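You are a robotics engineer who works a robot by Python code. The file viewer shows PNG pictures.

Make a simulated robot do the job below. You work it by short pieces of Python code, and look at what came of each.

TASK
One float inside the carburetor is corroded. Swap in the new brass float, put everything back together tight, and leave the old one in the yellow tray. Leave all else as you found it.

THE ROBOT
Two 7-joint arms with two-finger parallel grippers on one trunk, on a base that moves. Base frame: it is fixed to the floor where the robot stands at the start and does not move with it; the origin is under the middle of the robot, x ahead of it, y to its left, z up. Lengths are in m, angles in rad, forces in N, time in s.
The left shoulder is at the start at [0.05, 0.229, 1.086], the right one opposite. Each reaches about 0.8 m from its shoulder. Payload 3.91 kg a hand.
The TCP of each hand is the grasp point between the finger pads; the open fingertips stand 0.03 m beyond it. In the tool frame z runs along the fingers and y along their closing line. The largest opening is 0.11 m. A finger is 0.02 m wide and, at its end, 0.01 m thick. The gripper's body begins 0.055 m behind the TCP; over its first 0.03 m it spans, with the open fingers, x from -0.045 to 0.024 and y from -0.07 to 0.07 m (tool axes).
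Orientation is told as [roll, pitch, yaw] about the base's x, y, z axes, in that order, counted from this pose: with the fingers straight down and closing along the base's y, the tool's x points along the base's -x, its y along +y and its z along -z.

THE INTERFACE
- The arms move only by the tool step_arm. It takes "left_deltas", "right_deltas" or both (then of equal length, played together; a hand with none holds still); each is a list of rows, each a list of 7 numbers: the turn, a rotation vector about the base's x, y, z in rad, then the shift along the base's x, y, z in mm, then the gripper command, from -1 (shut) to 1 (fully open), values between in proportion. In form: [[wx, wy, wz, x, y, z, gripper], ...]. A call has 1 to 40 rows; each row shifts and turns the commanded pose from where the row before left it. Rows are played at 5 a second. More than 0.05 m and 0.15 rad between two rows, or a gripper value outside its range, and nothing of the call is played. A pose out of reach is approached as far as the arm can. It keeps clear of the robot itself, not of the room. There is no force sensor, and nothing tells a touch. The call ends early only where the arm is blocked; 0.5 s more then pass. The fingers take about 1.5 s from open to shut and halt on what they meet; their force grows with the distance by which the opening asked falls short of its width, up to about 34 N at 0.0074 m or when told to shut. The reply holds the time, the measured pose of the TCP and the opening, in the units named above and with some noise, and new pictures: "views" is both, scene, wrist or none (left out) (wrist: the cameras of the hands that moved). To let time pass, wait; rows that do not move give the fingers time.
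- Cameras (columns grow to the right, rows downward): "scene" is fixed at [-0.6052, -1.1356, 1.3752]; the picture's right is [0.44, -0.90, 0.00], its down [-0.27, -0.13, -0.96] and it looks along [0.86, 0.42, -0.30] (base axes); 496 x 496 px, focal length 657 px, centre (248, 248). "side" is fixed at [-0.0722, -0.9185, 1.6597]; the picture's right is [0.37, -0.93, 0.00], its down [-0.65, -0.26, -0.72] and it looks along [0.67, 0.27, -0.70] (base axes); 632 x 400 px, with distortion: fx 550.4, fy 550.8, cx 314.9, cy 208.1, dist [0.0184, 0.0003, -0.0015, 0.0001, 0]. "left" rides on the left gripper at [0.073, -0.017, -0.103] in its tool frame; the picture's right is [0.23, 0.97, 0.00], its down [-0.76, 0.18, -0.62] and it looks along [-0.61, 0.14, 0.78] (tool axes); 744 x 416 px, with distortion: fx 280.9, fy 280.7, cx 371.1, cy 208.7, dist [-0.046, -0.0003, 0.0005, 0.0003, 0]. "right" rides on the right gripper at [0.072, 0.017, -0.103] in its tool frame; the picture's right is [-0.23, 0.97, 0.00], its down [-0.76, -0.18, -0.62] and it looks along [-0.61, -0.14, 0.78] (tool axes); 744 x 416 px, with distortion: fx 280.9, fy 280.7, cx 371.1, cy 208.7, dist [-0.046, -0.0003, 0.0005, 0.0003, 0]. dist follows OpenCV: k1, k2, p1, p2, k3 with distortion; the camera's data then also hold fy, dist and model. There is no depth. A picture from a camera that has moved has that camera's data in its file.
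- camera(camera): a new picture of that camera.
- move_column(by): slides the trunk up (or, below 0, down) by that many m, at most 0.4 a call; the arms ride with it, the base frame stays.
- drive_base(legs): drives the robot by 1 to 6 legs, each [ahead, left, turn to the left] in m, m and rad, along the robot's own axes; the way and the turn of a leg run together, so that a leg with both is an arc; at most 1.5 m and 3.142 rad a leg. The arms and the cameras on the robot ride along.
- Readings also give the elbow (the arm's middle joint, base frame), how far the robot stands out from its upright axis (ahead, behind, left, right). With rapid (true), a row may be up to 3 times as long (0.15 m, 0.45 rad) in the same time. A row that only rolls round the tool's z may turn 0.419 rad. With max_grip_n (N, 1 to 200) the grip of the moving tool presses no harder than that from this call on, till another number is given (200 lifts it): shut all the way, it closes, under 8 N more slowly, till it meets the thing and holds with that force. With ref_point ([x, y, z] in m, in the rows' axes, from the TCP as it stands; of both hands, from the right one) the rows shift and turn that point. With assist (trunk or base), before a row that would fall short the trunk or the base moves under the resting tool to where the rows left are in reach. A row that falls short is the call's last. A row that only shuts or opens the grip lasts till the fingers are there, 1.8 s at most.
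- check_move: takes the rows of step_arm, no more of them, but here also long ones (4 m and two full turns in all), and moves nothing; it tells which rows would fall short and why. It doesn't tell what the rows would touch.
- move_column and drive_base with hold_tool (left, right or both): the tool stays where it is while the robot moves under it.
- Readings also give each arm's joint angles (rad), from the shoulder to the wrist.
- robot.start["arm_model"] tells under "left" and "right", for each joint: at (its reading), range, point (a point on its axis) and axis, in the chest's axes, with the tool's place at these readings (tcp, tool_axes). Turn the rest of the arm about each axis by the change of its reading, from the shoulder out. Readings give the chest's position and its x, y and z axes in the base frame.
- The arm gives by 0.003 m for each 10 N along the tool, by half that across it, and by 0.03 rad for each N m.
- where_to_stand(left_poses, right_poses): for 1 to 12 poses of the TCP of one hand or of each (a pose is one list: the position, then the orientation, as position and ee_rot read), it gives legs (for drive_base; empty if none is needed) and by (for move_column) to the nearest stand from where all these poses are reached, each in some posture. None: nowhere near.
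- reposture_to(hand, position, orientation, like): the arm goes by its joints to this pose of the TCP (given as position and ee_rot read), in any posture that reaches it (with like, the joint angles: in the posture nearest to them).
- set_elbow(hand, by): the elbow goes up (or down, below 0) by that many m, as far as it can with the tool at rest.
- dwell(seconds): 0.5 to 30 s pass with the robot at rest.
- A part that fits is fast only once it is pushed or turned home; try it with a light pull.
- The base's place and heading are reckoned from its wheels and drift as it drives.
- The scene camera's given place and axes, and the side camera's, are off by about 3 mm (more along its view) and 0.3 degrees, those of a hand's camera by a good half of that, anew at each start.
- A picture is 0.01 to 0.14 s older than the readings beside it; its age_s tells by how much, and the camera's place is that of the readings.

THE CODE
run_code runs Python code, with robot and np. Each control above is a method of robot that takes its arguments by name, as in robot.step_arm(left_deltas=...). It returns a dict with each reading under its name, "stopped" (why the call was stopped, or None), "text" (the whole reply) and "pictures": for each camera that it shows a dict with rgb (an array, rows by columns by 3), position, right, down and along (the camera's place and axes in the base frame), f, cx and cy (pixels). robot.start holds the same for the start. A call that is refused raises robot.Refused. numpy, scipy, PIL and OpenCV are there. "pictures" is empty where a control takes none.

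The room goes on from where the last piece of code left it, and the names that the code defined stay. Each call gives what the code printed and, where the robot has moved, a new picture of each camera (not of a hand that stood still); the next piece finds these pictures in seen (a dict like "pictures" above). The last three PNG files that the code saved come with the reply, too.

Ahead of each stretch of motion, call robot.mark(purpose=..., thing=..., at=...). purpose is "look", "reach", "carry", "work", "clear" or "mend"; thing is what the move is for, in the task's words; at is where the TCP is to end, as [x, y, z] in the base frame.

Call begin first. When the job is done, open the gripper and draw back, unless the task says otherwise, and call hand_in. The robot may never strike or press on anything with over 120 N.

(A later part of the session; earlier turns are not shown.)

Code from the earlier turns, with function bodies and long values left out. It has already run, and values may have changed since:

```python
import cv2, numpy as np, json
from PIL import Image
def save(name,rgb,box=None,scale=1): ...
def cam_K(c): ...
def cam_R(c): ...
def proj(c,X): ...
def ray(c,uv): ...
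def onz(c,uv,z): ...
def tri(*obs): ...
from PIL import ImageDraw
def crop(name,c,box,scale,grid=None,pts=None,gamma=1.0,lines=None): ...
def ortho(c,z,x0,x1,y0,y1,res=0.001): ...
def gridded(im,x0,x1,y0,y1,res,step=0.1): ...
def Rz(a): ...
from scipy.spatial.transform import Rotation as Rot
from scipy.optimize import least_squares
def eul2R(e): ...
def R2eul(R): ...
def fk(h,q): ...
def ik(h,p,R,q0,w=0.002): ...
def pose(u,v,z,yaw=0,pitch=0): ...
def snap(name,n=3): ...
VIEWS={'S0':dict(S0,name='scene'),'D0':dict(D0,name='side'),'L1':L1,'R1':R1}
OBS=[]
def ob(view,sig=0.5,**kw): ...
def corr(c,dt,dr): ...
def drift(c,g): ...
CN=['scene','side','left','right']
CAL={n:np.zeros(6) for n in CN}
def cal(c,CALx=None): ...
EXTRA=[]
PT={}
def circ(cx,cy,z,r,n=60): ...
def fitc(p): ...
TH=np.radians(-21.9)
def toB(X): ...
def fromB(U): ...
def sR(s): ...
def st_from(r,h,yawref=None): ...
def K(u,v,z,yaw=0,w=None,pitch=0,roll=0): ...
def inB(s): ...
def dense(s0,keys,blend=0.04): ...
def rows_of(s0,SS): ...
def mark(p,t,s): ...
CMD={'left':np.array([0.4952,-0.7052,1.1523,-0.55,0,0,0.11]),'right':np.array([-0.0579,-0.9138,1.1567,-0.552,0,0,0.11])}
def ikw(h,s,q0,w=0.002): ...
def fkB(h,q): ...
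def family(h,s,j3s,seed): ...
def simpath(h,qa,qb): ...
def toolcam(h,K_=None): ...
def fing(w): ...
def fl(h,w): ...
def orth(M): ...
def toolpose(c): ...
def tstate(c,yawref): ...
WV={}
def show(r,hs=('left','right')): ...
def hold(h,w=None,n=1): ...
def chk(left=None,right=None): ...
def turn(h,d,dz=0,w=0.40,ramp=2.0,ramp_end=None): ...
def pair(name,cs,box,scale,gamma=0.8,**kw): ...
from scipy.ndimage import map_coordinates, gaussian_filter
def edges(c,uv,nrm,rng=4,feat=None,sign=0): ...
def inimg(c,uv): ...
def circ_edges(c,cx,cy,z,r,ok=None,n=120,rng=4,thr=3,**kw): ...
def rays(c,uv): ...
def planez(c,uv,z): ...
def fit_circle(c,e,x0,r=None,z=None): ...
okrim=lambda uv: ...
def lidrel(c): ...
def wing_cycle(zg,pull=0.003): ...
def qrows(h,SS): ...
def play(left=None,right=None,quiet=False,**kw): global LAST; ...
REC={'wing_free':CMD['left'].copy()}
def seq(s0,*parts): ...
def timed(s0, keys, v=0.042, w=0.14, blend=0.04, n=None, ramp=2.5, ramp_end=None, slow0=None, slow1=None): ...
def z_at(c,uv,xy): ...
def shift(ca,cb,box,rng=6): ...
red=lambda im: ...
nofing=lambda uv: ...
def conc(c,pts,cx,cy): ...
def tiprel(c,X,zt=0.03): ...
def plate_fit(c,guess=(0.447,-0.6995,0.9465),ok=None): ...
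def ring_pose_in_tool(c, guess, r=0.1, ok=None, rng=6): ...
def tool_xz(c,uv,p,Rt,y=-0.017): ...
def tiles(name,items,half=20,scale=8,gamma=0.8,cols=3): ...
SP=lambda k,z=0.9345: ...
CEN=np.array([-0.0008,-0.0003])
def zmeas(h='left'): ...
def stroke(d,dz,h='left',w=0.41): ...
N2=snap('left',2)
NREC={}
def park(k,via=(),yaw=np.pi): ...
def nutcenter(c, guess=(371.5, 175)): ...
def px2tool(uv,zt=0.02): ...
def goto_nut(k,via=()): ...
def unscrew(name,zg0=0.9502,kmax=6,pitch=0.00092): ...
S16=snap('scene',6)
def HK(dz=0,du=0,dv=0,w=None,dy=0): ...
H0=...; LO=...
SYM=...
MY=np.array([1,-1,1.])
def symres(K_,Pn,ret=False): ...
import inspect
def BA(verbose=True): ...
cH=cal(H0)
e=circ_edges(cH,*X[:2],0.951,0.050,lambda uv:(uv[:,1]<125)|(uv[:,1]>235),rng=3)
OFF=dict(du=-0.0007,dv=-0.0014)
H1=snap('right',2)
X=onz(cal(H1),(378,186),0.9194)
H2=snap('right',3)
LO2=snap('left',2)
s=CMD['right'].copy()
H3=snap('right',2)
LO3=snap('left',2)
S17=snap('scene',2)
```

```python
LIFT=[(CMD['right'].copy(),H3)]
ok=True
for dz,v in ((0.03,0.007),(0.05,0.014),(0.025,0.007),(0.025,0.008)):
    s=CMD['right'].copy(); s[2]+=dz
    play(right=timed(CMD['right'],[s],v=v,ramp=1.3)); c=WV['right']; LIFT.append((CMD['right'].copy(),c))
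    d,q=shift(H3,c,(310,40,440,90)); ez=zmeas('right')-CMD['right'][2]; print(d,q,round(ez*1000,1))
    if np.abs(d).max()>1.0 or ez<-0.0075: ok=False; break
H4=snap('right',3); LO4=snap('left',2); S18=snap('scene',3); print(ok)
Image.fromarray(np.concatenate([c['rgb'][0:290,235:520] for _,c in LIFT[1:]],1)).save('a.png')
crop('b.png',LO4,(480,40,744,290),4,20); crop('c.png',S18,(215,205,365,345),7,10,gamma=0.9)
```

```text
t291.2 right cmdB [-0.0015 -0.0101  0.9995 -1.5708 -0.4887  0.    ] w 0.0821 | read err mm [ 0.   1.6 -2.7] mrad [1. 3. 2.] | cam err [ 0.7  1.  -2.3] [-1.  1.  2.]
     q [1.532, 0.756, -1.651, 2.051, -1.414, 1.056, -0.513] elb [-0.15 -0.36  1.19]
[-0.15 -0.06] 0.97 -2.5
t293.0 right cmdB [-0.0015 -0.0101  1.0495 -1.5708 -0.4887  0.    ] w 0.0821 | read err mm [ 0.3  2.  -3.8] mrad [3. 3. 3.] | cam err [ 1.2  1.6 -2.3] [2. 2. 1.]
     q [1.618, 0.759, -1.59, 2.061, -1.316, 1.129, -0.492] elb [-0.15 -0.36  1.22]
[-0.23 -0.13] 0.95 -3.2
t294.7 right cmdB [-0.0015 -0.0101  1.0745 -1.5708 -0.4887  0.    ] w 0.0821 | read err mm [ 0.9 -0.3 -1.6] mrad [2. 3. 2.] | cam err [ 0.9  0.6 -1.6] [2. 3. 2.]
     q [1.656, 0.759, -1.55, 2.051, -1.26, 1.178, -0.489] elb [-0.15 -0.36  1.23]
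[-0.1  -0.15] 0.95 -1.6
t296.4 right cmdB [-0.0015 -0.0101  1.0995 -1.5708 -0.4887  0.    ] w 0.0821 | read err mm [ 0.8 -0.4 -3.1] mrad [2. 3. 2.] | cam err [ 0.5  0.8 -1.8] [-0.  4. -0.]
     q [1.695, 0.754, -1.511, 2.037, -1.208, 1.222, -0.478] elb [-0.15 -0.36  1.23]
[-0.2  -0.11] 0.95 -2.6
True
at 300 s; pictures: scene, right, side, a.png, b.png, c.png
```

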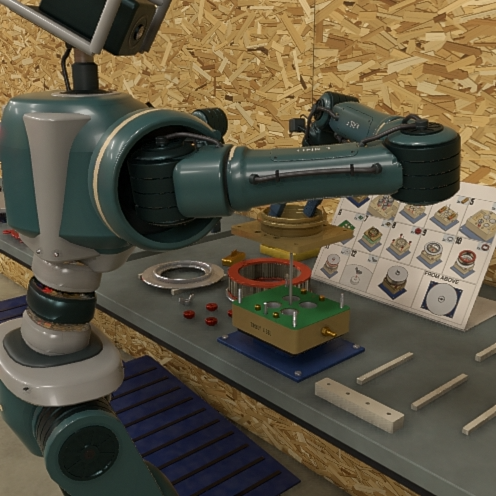

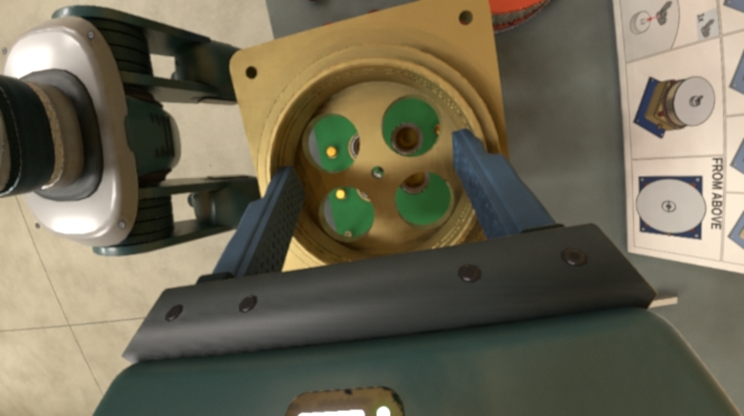

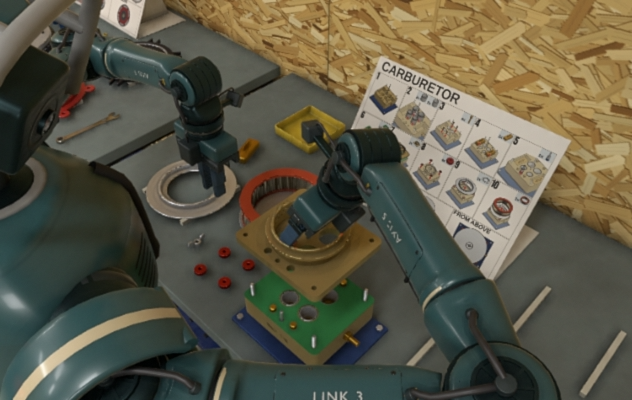

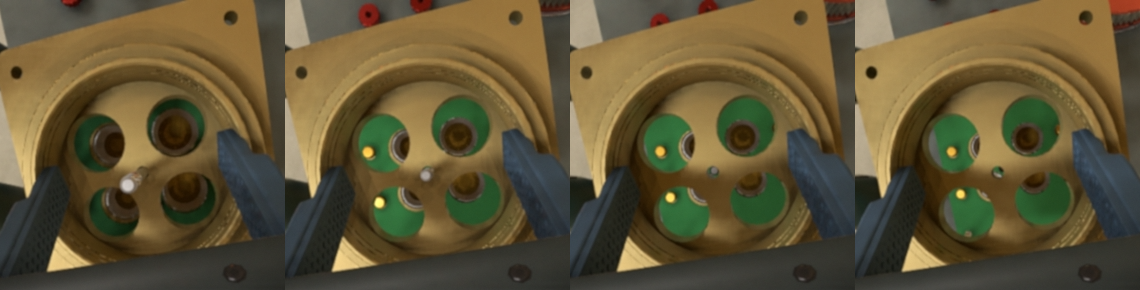

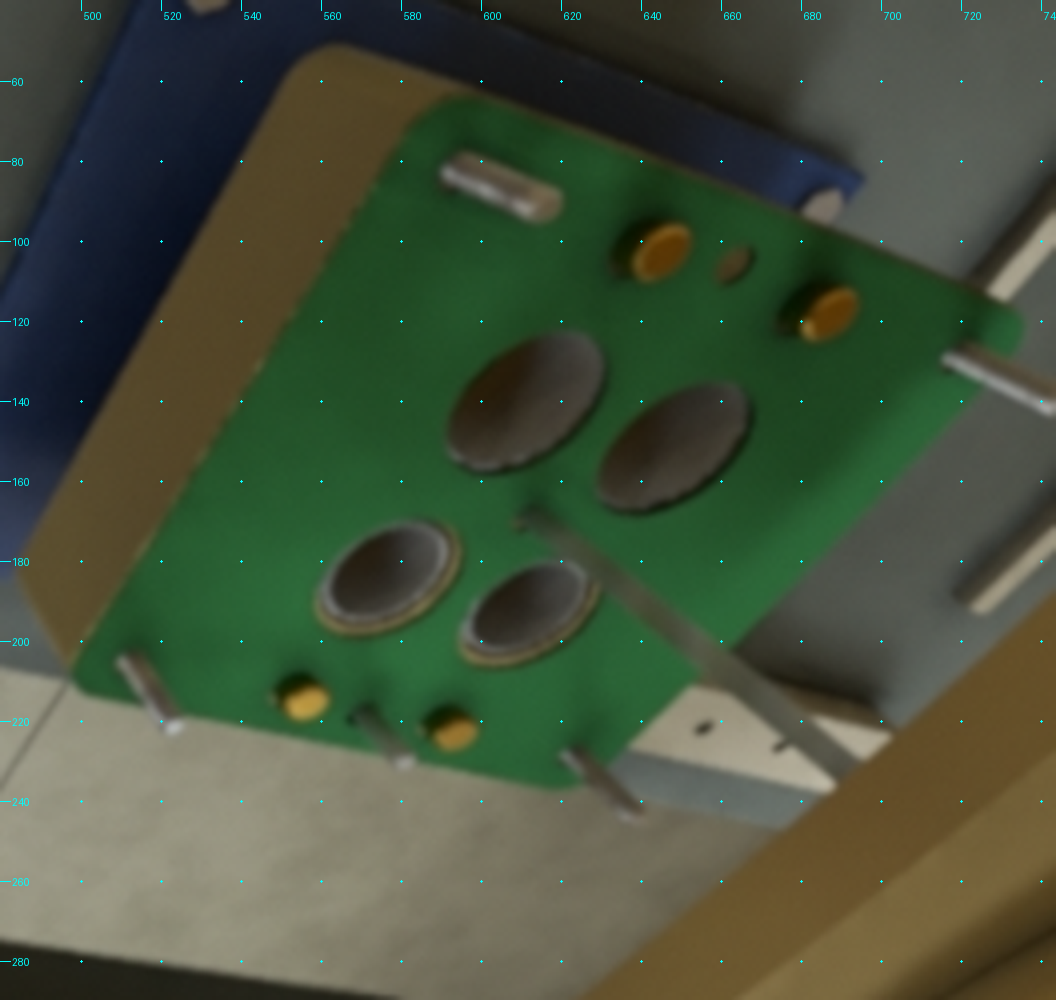

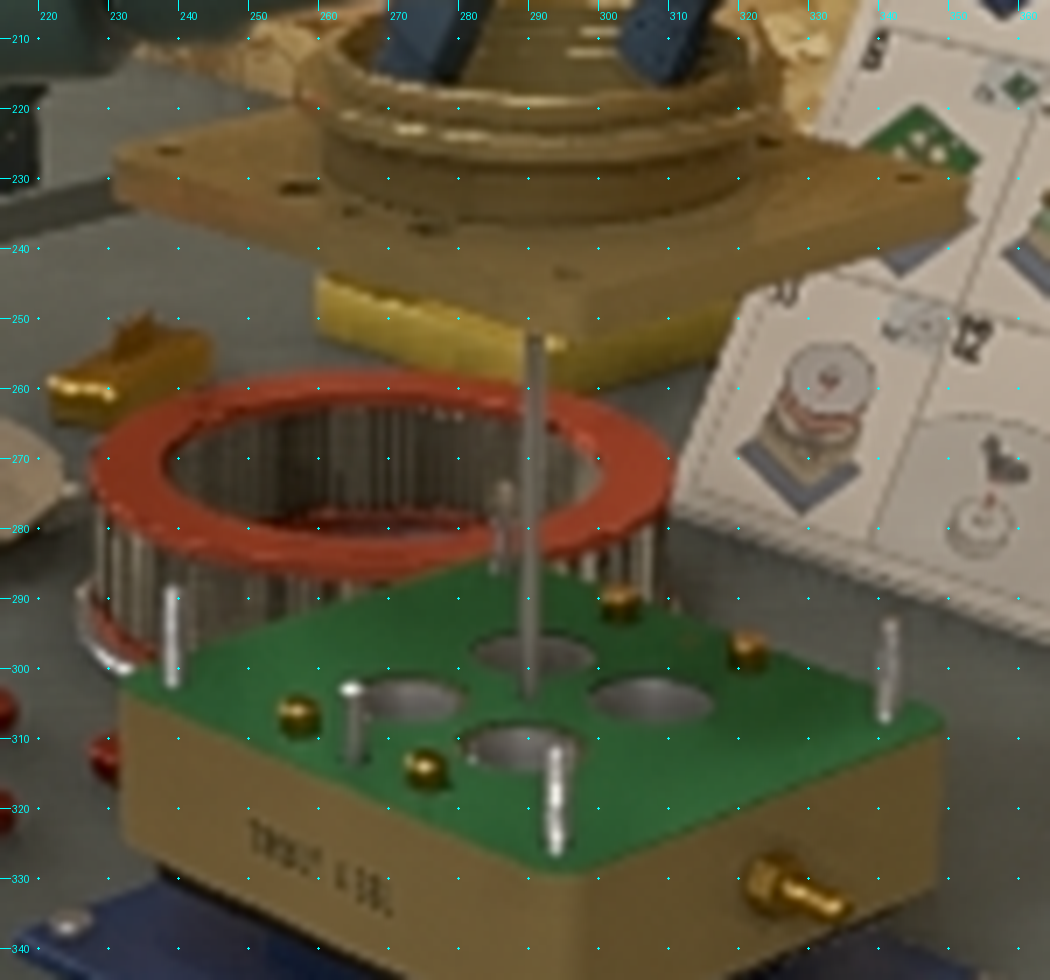

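```python
REC['horn_above']=CMD['right'].copy()
BU,BV=0.0585,-0.2365
trr=timed(CMD['right'],[HK(0.145,0.052,-0.21),HK(0.02,BU,BV),HK(-0.076,BU,BV)],v=0.028,blend=[0.05,0.03],ramp=3,slow1=(0.012,0.005))
print(len(trr))
if chk(right=trr):
    play(right=trr); H5=snap('right',3); print(shift(H3,H5,(310,40,440,90)))
    S19=snap('scene',6); D19=snap('side',6); LO5=snap('left',6)
    crop('a.png',S19,(222,265,360,345),8.5,10); crop('b.png',D19,(235,235,385,375),8,10); crop('c.png',LO5,(485,50,744,260),4.8,20,gamma=0.75)
```

```text
21
t306.2 right cmdB [ 0.0577 -0.2452  0.8845 -1.5708 -0.4887  0.    ] w 0.0821 | read err mm [ 0.3 -0.9 -0.9] mrad [3. 4. 5.] | cam err [ 1.1  1.6 -0.7] [2. 4. 3.]
     q [1.276, 1.004, -1.623, 1.457, -1.192, 1.147, -1.452] elb [-0.22 -0.4   1.15]
(array([0.11, 0.13]), 0.91)
at 314 s; pictures: scene, right, side, a.png, b.png, c.png
```

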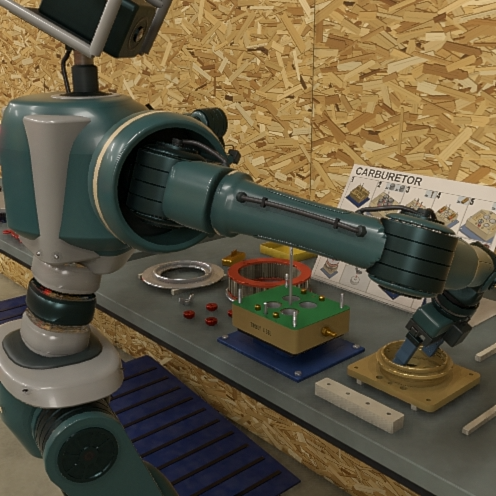

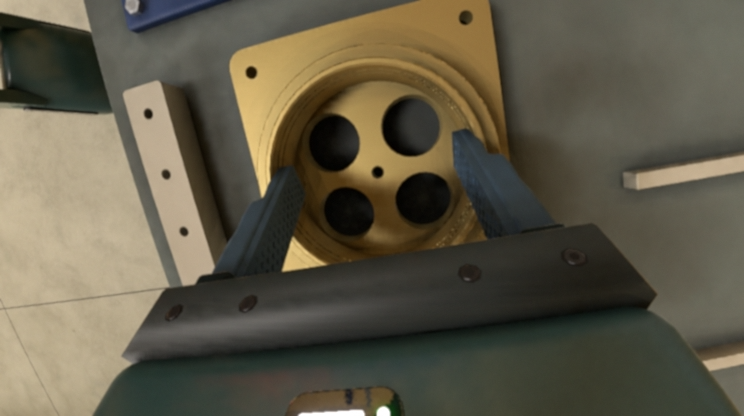

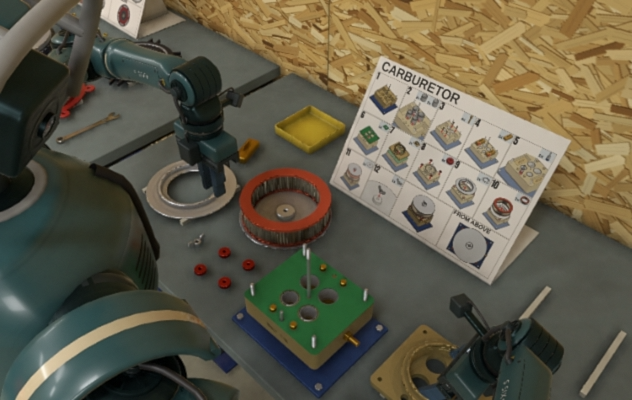

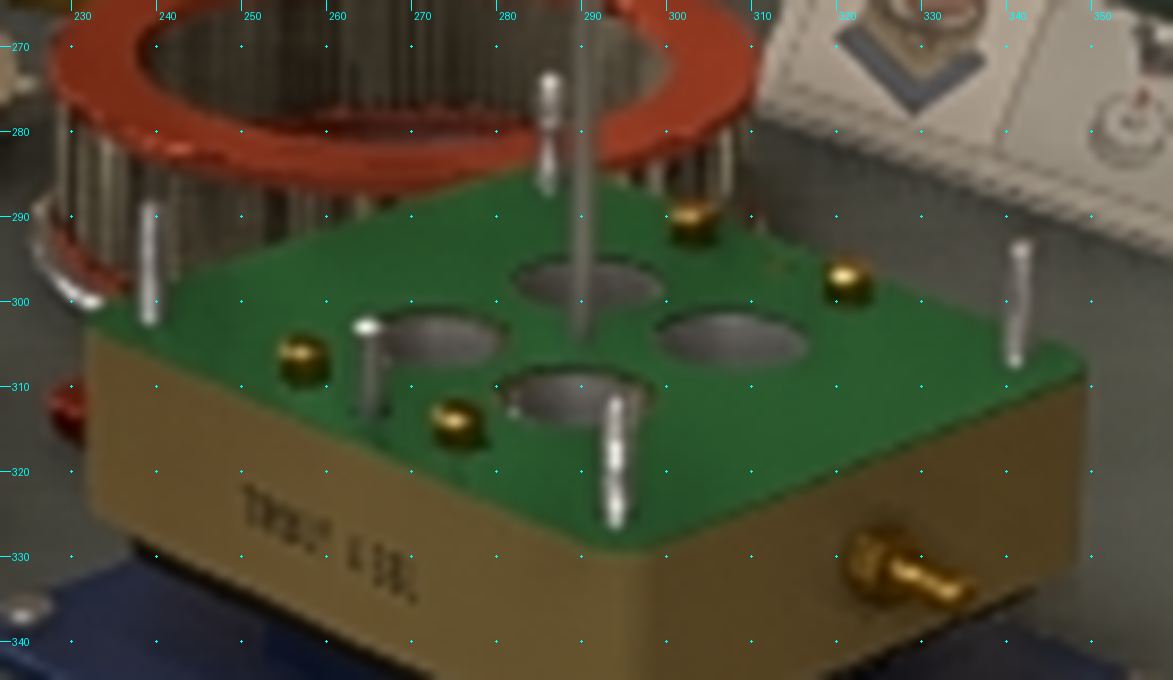

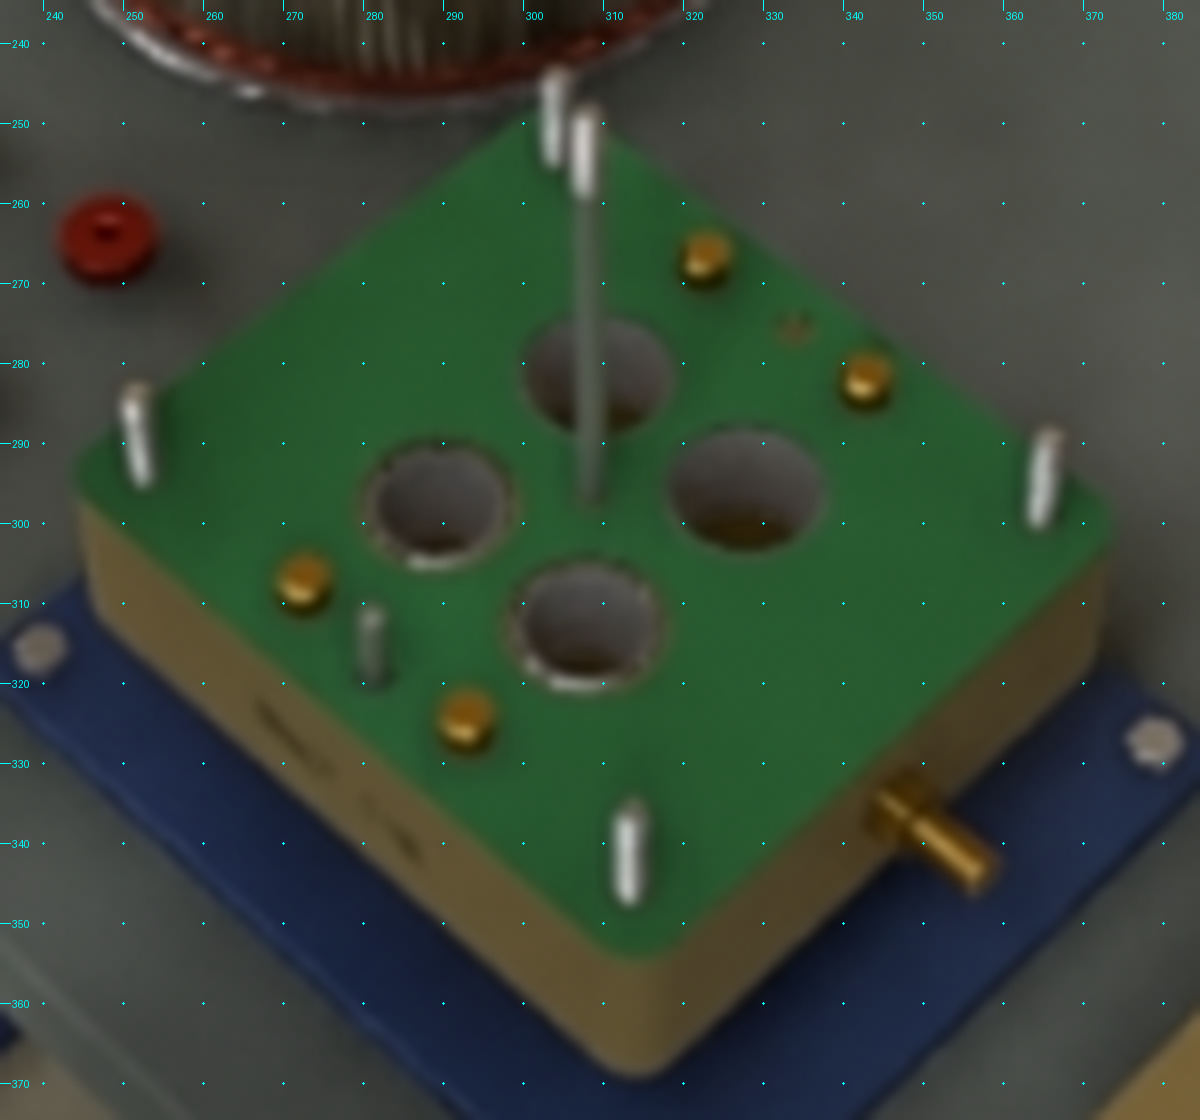

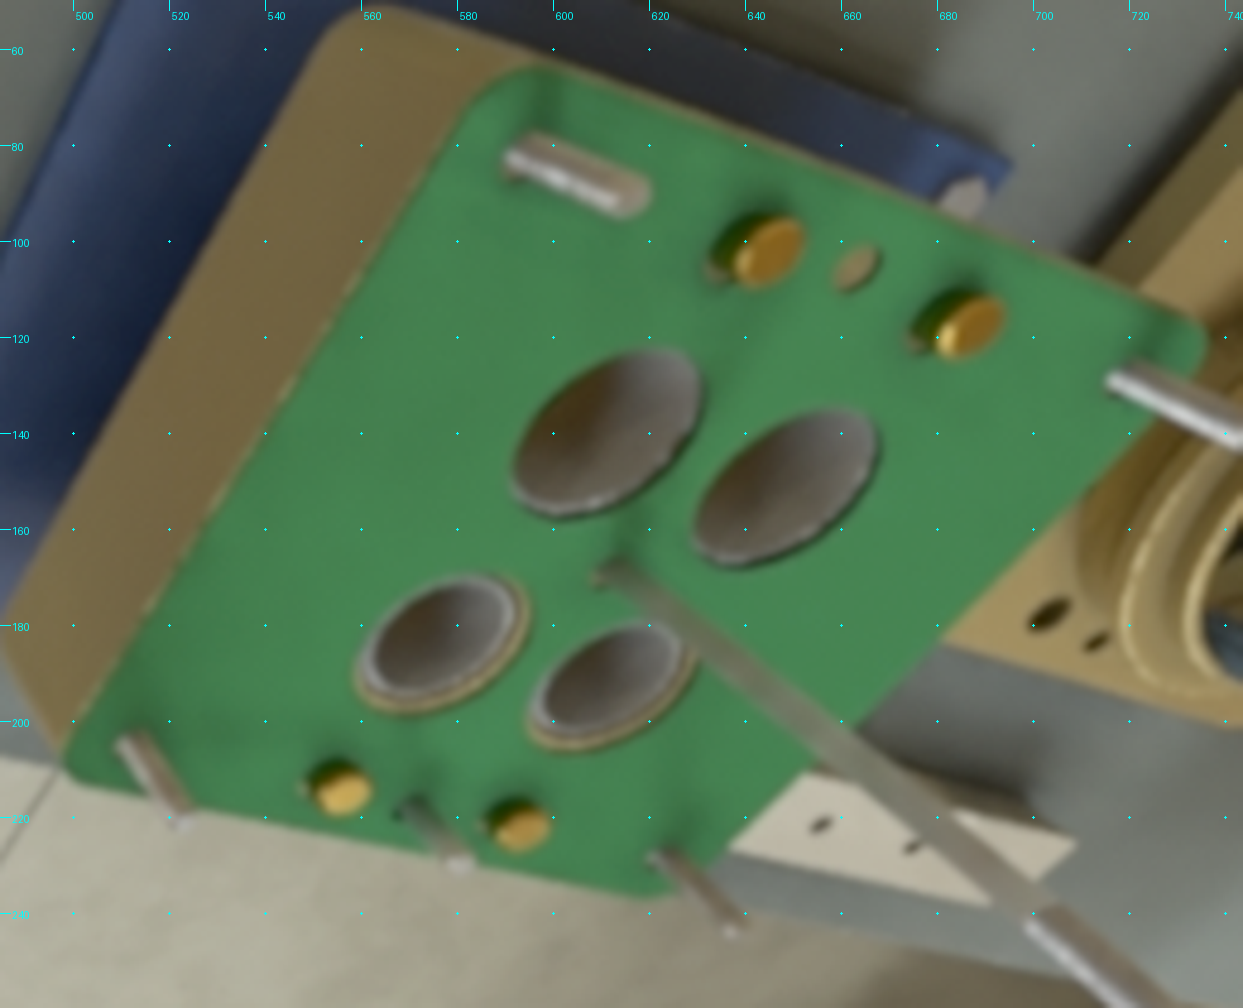

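```python
s=CMD['right'].copy(); s[2]-=0.001
play(right=[s])
mark('clear','carburetor top cover',HK(0.02,BU,BV))
play(right=hold('right',0.066)); REC['horn_rest']=CMD['right'].copy(); H6=snap('right',3); print(shift(H5,H6,(310,40,440,90)),shift(H5,H6,(238,55,268,85)))
def orthoB(c,z,u0,u1,v0,v1,res,step=0.02,gamma=0.8,lines=None):
    us=np.arange(u1,u0,-res); vs=np.arange(v1,v0,-res); U,V=np.meshgrid(us,vs,indexing='ij')
    uv=proj(c,fromB(np.c_[U.ravel(),V.ravel(),np.full(U.size,z)])).reshape(U.shape+(2,)).astype(np.float32)
    im=cv2.remap(c['rgb'],uv[...,0],uv[...,1],cv2.INTER_CUBIC); im=Image.fromarray((255*(im/255.)**gamma).astype(np.uint8)); d=ImageDraw.Draw(im)
    for u in np.arange(np.ceil(u0/step)*step,u1,step):
        r=(u1-u)/res; d.text((2,r-5),'%d'%round(u*1000),fill=(0,255,255))
        for v in np.arange(np.ceil(v0/step)*step,v1,step):
            cc=(v1-v)/res; d.point([(cc,r),(cc+1,r),(cc-1,r),(cc,r+1),(cc,r-1)],fill=(0,255,255))
    for v in np.arange(np.ceil(v0/step)*step,v1,step): d.text(((v1-v)/res-6,2),'%d'%round(v*1000),fill=(0,255,255))
    for L in (lines or []): d.line([((v1-p[1])/res,(u1-p[0])/res) for p in L],fill=(255,0,255))
    return im
orthoB(cal(LO5),0.9075,-0.085,0.085,-0.095,0.095,0.00016,0.01).save('a.png')
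orthoB(cal(H2),0.9075,-0.05,0.05,-0.05,0.05,0.0001,0.01).save('b.png')
crop('c.png',NREC['BR']['restpic'],(620,290,744,400),9,10,gamma=0.7)
```

```text
t316.3 right cmdB [ 0.0577 -0.2452  0.8835 -1.5708 -0.4887  0.    ] w 0.0821 | read err mm [ 0.3 -0.9  0.1] mrad [4. 4. 2.] | cam err [1.1 1.6 0.4] [2. 4. 3.]
     q [1.276, 1.004, -1.623, 1.457, -1.19, 1.148, -1.452] elb [-0.22 -0.4   1.15]
t317.4 right cmdB [ 0.0577 -0.2452  0.8835 -1.5708 -0.4887  0.    ] w 0.066 | read err mm [-0.1 -0.5 -0.2] mrad [ 2.  4. -1.] | cam err [0.2 0.5 1. ] [ 1.  1. -1.]
     q [1.274, 1.004, -1.623, 1.456, -1.187, 1.148, -1.454] elb [-0.22 -0.4   1.15]
(array([0.9 , 0.66]), 0.96) (array([1.07, 1.01]), 1.0)
at 317 s; pictures: scene, right, side, a.png, b.png, c.png
```

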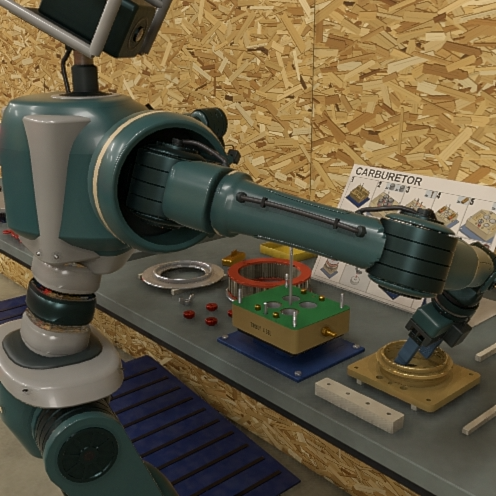

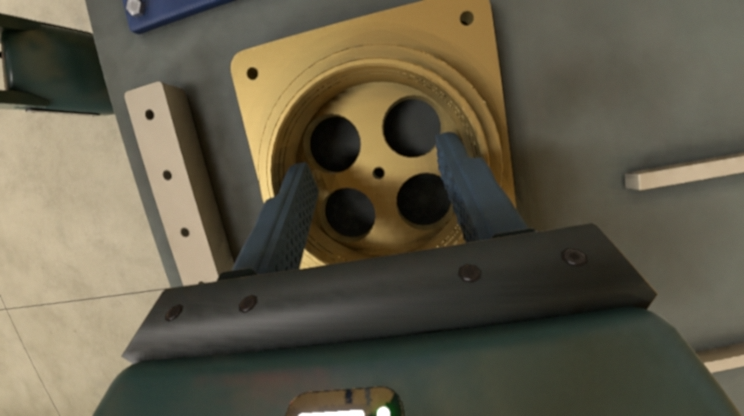

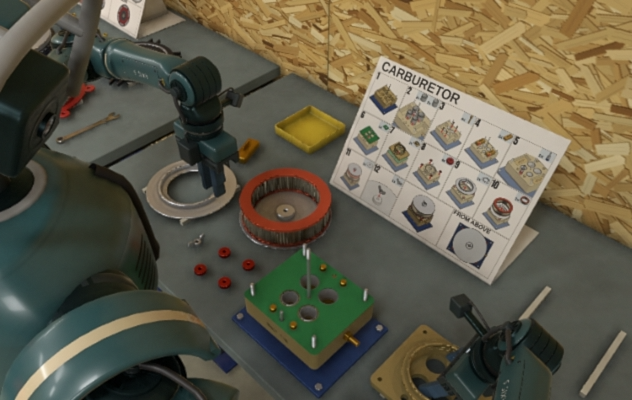

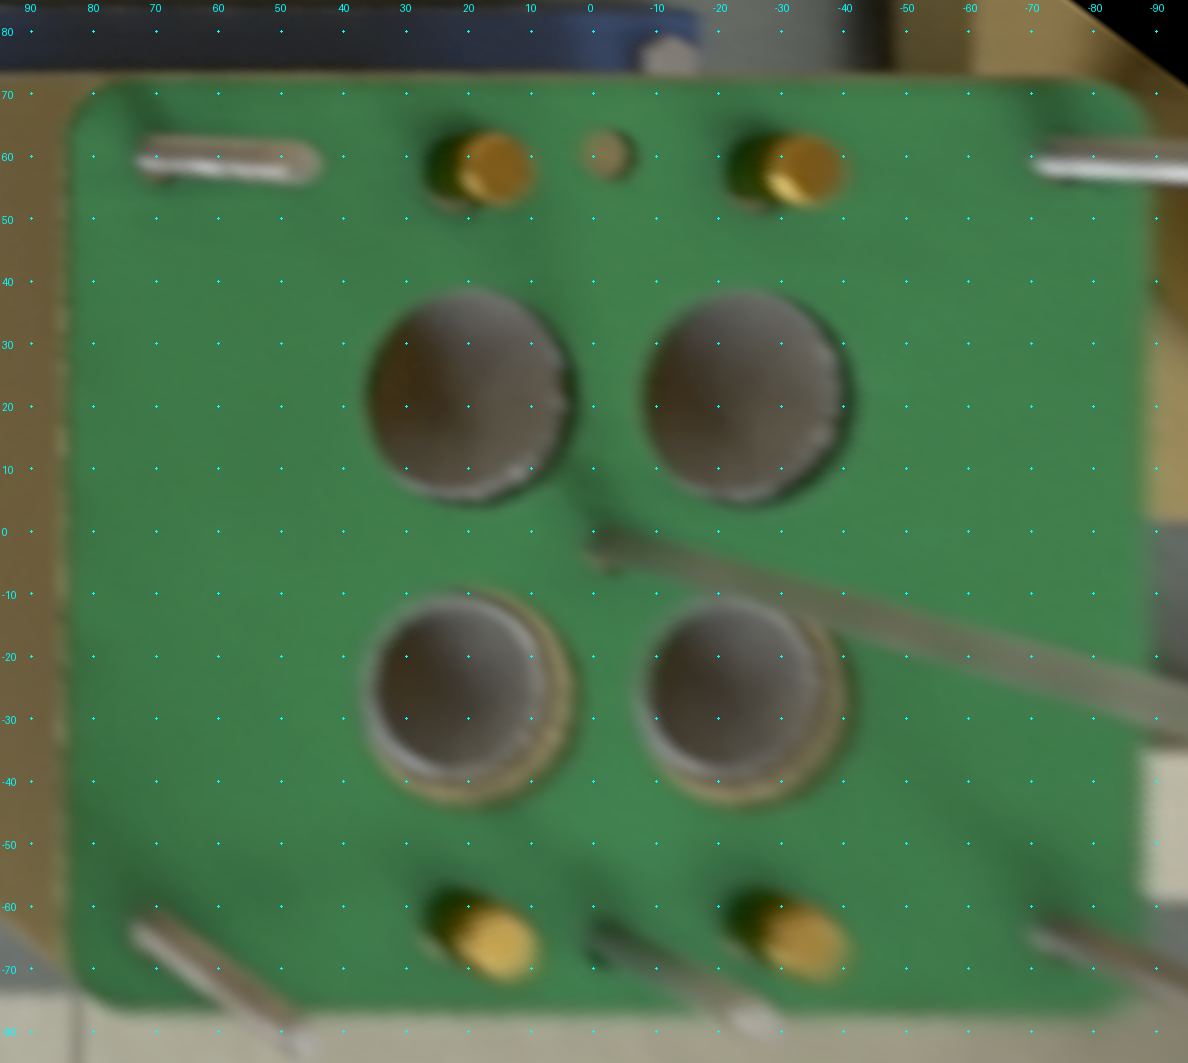

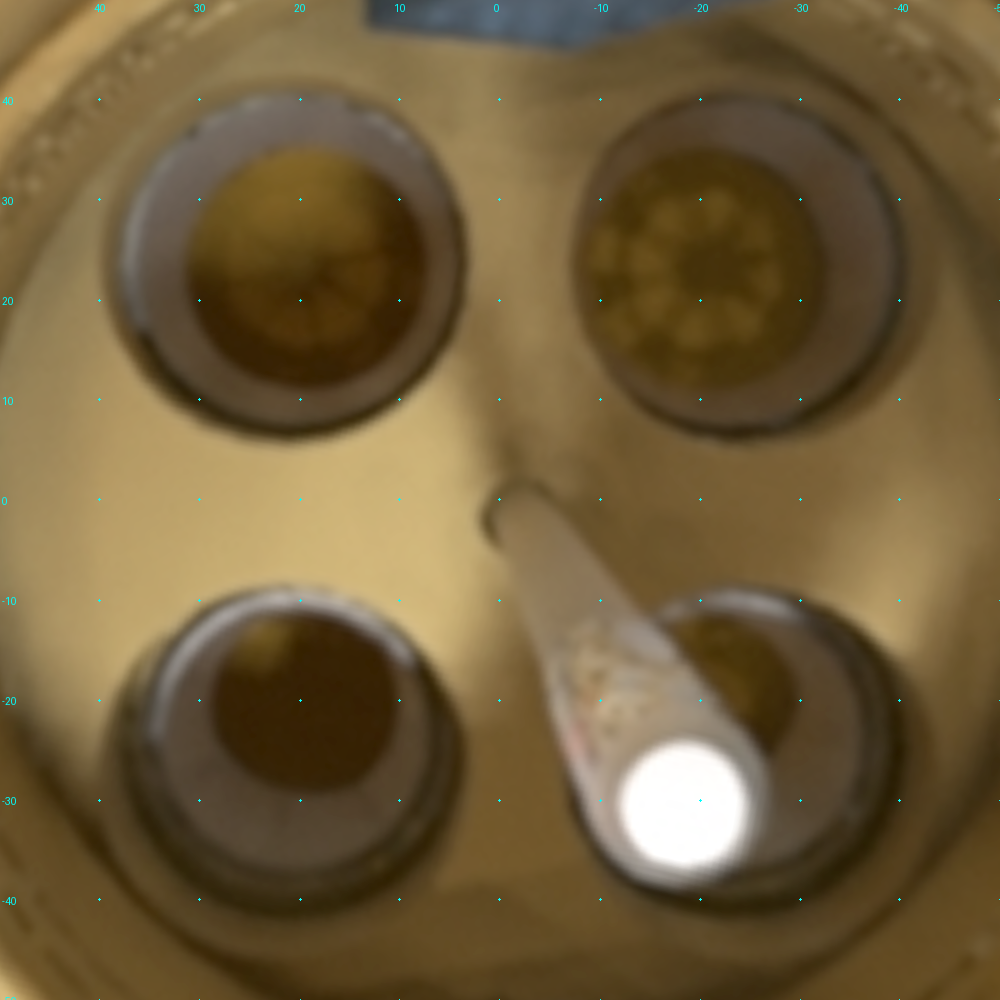

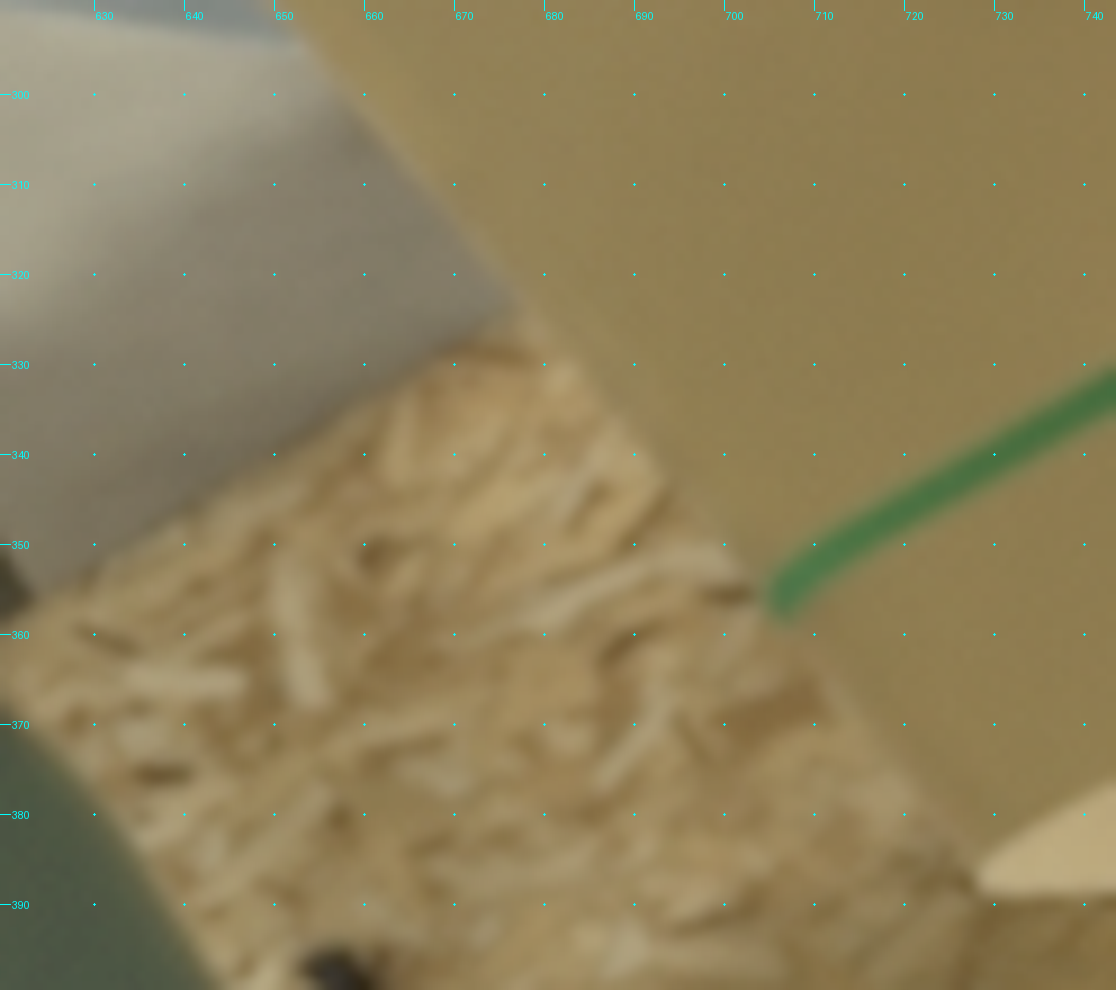

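```python
PG=np.radians(-4)
def GK(zt,du=0,dv=0,w=None,yaw=0,pitch=None):
    # pose by the fingertip centre (0.028 along the tool)
    p=PG if pitch is None else pitch; s=K(0,0,0,yaw,w,p); tip=fromB([CEN[0]+0.0235+du,CEN[1]+dv,zt]); s[:3]=tip-sR(s)@[0,0,0.028]; return s
trr=timed(CMD['right'],[HK(0.03,BU,BV,w=0.066),K(0.065,-0.13,1.02,-0.7,0.045,-0.25),GK(0.985,0.022,-0.01,0.034),GK(0.951)],blend=[0.04,0.04,0.015],slow0=(0.015,0.012),v=0.038)
print(len(trr))
if chk(right=np.r_[trr,[GK(0.905,w=0.034)]]):
    mark('reach','gasket',GK(0.905)); play(right=trr)
    G0=snap('right',6); LO6=snap('left',3)
    crop('a.png',G0,(260,10,500,220),5,10)
    orthoB(cal(G0),0.9075,-0.05,0.07,-0.06,0.06,0.0001,0.01).save('b.png')
```

```text
19
t321.8 right cmdB [ 0.0247 -0.0003  0.9789  0.     -0.0698  0.    ] w 0.0345 | read err mm [-0.4  0.3  0.5] mrad [-1.  1.  0.] | cam err [-0.2  0.7  1.9] [-0. -1. -2.]
     q [1.578, 0.405, -1.648, 1.817, -1.518, 1.522, -1.904] elb [-0.08 -0.28  1.19]
at 322 s; pictures: scene, right, side, a.png, b.png
```

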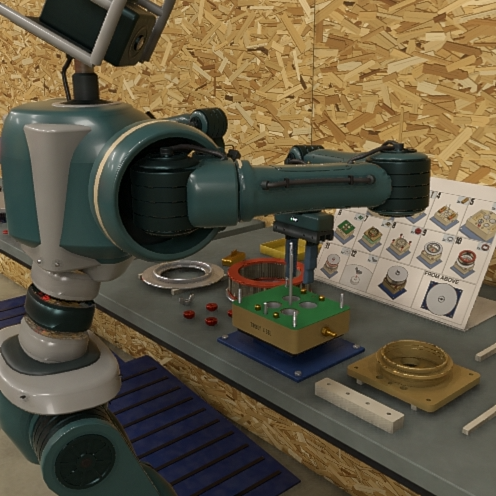

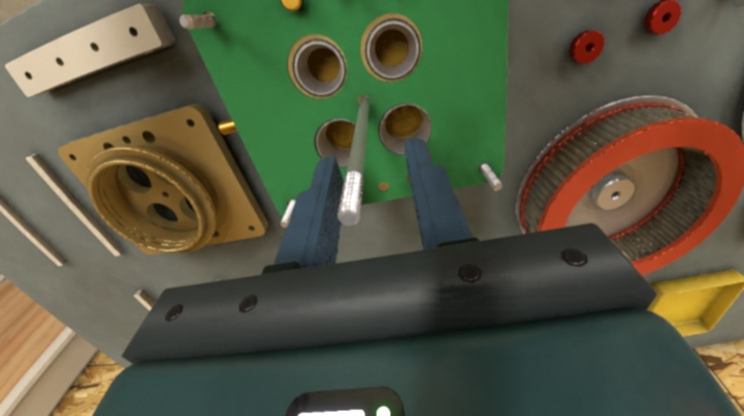

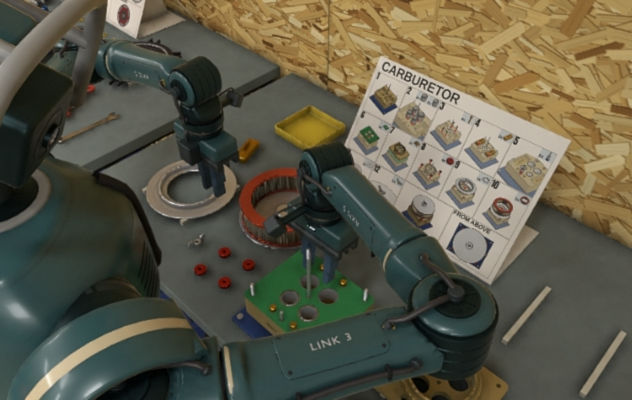

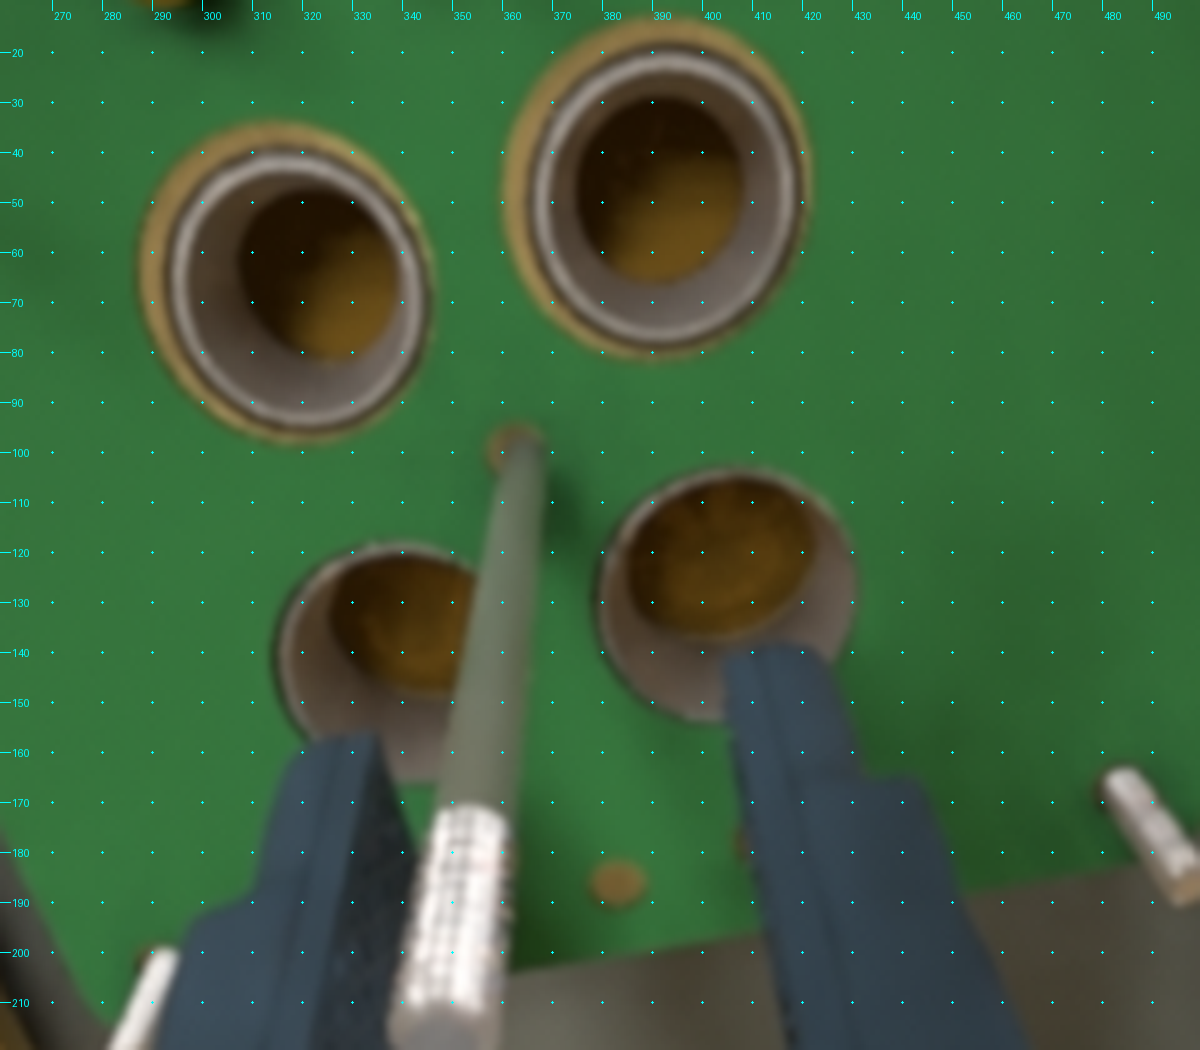

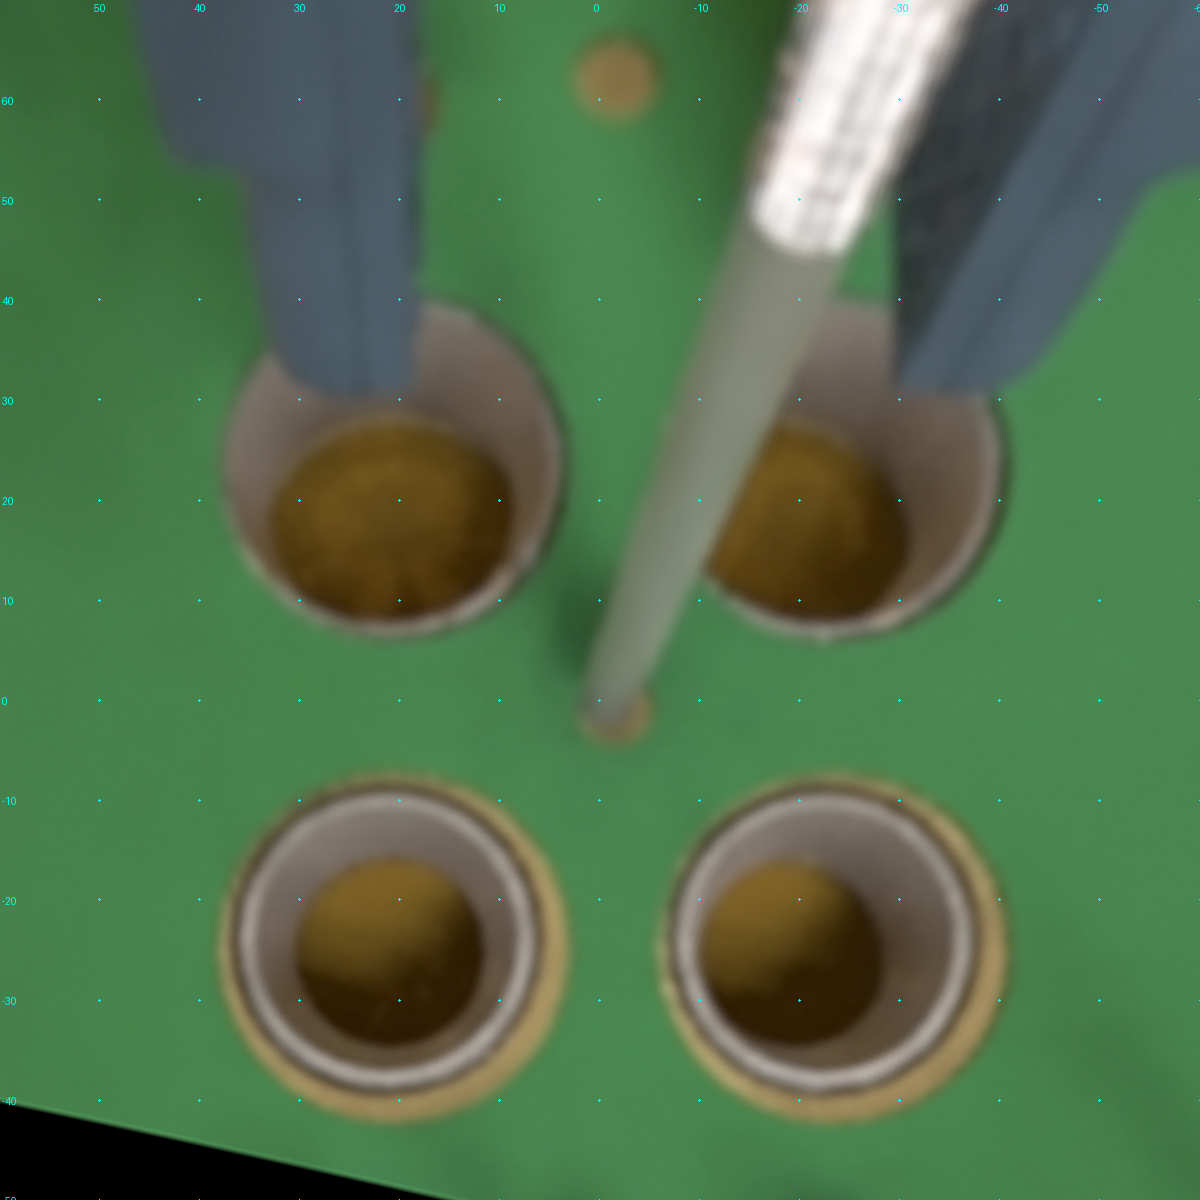

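```python
green=lambda im:im[...,1]-0.5*(im[...,0]+im[...,2])
def rrect(a,b,r,step=0.003):
    P_=[];N_=[]
    for sx,sy,a0 in((1,1,0),(-1,1,90),(-1,-1,180),(1,-1,270)):
        for t in np.radians(np.arange(a0+10,a0+90,14)): P_.append([sx*(a-r)+r*np.cos(t),sy*(b-r)+r*np.sin(t)]); N_.append([np.cos(t),np.sin(t)])
    for s_ in(1,-1):
        for t in np.arange(-b+r,b-r,step): P_.append([s_*a,t]); N_.append([s_,0])
        for t in np.arange(-a+r,a-r,step): P_.append([t,s_*b]); N_.append([0,s_])
    return np.array(P_),np.array(N_,float)
GP=dict(a=0.074,b=0.086,r=0.010,hu=0.024,hv=0.022,hr=0.0175)
def gasket_model(g=GP):
    P_,N_=rrect(g['a'],g['b'],g['r']); t=np.radians(np.arange(0,360,12)); C=np.c_[np.cos(t),np.sin(t)]
    for sx in(1,-1):
        for sy in(1,-1): P_=np.r_[P_,C*g['hr']+[sx*g['hu'],sy*g['hv']]]; N_=np.r_[N_,-C]
    return P_,N_   # normals point out of the green
def poseR(x): return Rz(TH)@Rot.from_rotvec(x[3:6]).as_matrix()
def g3d(x,P2,dz=0): return np.c_[P2,np.zeros(len(P2))+dz]@poseR(x).T+fromB(x[:3])
def gasket_obs(c,x,rng=4):
    P_,N_=gasket_model(); X=g3d(x,P_); n3=np.c_[N_,np.zeros(len(N_))]@poseR(x).T
    dz=np.where(((np.array(c['position'])-X)*n3).sum(1)>0,-0.0015,0.)   # the side face shows
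    X=g3d(x,P_,dz); uv=proj(c,X); t3=np.cross(n3,poseR(x)[:,2]); tg=proj(c,X+t3*1e-4)-uv; nr=np.c_[tg[:,1],-tg[:,0]]; nr/=np.linalg.norm(nr,axis=1)[:,None]
    nr*=np.sign(((proj(c,X+n3*1e-4)-uv)*nr).sum(1))[:,None]
    m=inimg(c,uv+nr*rng)&inimg(c,uv-nr*rng)&(((X-c['position'])@np.array(c['along']))>0.02)
    im=c['rgb'].astype(float); samp=lambda q:np.array([map_coordinates(im[...,k],[q[:,1],q[:,0]],order=1,mode='nearest') for k in range(3)]).T
    e,s_=edges(c,uv,nr,rng,feat=green,sign=-1); i_,o_=samp(e-nr*2.5),samp(e+nr*2.5)
    m&=(s_>2.5)&(i_[:,1]>1.35*i_[:,0])&(i_[:,1]>1.25*i_[:,2])&(o_[:,1]<1.12*o_[:,0])
    return m,dz,e,nr
def gasket_fit(cs,x0,free=(0,1,2,5),its=(5,3,2.5),shape=False):
    x=np.array(x0,float); keys=list(GP) if shape else []
    for rng in its:
        O=[gasket_obs(c,x,rng) for c in cs]
        def f(y):
            xx=x.copy(); xx[list(free)]=y[:len(free)]; g=dict(GP); g.update(zip(keys,y[len(free):])); P_,_=gasket_model(GP)
            if shape:
                P0,N0_=gasket_model(GP); no=len(P0)-120; P_=P0.copy(); sg=np.sign(P0[:no]); nn=np.abs(N0_[:no])
                P_[:no]+=sg*(np.array([g['a']-GP['a'],g['b']-GP['b']])-(g['r']-GP['r'])*(1-nn)*(nn.min(1)>0)[:,None])
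                cen=P0[no:]+N0_[no:]*GP['hr']; P_[no:]=np.sign(cen)*[g['hu'],g['hv']]-N0_[no:]*g['hr']
            return np.concatenate([((proj(c,g3d(xx,P_[m],dz[m]))-e[m])*nr[m]).sum(1) for c,(m,dz,e,nr) in zip(cs,O)])
        s=least_squares(f,np.r_[x[list(free)],[GP[k] for k in keys]],x_scale=1e-3,loss='cauchy',f_scale=0.4); x[list(free)]=s.x[:len(free)]
    return x,np.median(abs(s.fun)).round(2),len(s.fun),dict(zip(keys,(s.x[len(free):]*1000).round(2)))
for c in (G0,LO6,D19): print(gasket_fit([cal(c)],[-0.001,-0.001,0.9078,0,0,0],free=(0,1,5),shape=True))
YG=np.radians(-36.5); AXG=np.array([-np.sin(np.radians(36.5)),-np.cos(np.radians(36.5))])
hole=np.array([-0.0013-0.024,-0.0009-0.022]); mid=hole+AXG*0.0458
def GK2(zt,du=0,dv=0,w=None,roll=0): return K(mid[0]+du,mid[1]+dv,zt+0.028,YG,w,0,roll)
trr=timed(CMD['right'],[K(0.028,-0.06,0.995,-0.2,0.034,-0.03),GK2(0.965,0,-0.004,0.068),GK2(0.94),GK2(0.915)],blend=[0.025,0.015,0.005],v=0.024,slow1=(0.02,0.01))
print(len(trr),mid)
if chk(right=trr):
    mark('reach','gasket',GK2(0.906)); play(right=trr)
    G1=snap('right',6); crop('a.png',G1,(250,70,510,250),4.7,10)
```

```text
(array([-0.0006, -0.0015,  0.9078,  0.    ,  0.    , -0.0016]), np.float64(0.1), 207, {'a': np.float64(74.92), 'b': np.float64(86.25), 'r': np.float64(10.48), 'hu': np.float64(24.16), 'hv': np.float64(22.13), 'hr': np.float64(17.6)})
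(array([-0.0025, -0.0025,  0.9078,  0.    ,  0.    , -0.0044]), np.float64(0.15), 290, {'a': np.float64(74.7), 'b': np.float64(86.01), 'r': np.float64(10.46), 'hu': np.float64(23.99), 'hv': np.float64(22.06), 'hr': np.float64(17.63)})
(array([-0.0013, -0.0012,  0.9078,  0.    ,  0.    , -0.003 ]), np.float64(0.05), 310, {'a': np.float64(74.69), 'b': np.float64(85.64), 'r': np.float64(10.98), 'hu': np.float64(23.97), 'hv': np.float64(21.88), 'hr': np.float64(17.31)})
11 [-0.0525 -0.0597]
t324.5 right cmdB [-0.0525 -0.0597  0.943  -0.637   0.      0.    ] w 0.0674 | read err mm [ 0.6 -0.6  0.7] mrad [-1.  1. -5.] | cam err [0.4 1.7 0.8] [-3. -1. -3.]
     q [1.529, 0.688, -1.733, 2.213, -1.709, 1.442, -1.136] elb [-0.13 -0.34  1.18]
at 324 s; pictures: scene, right, side, a.png
```

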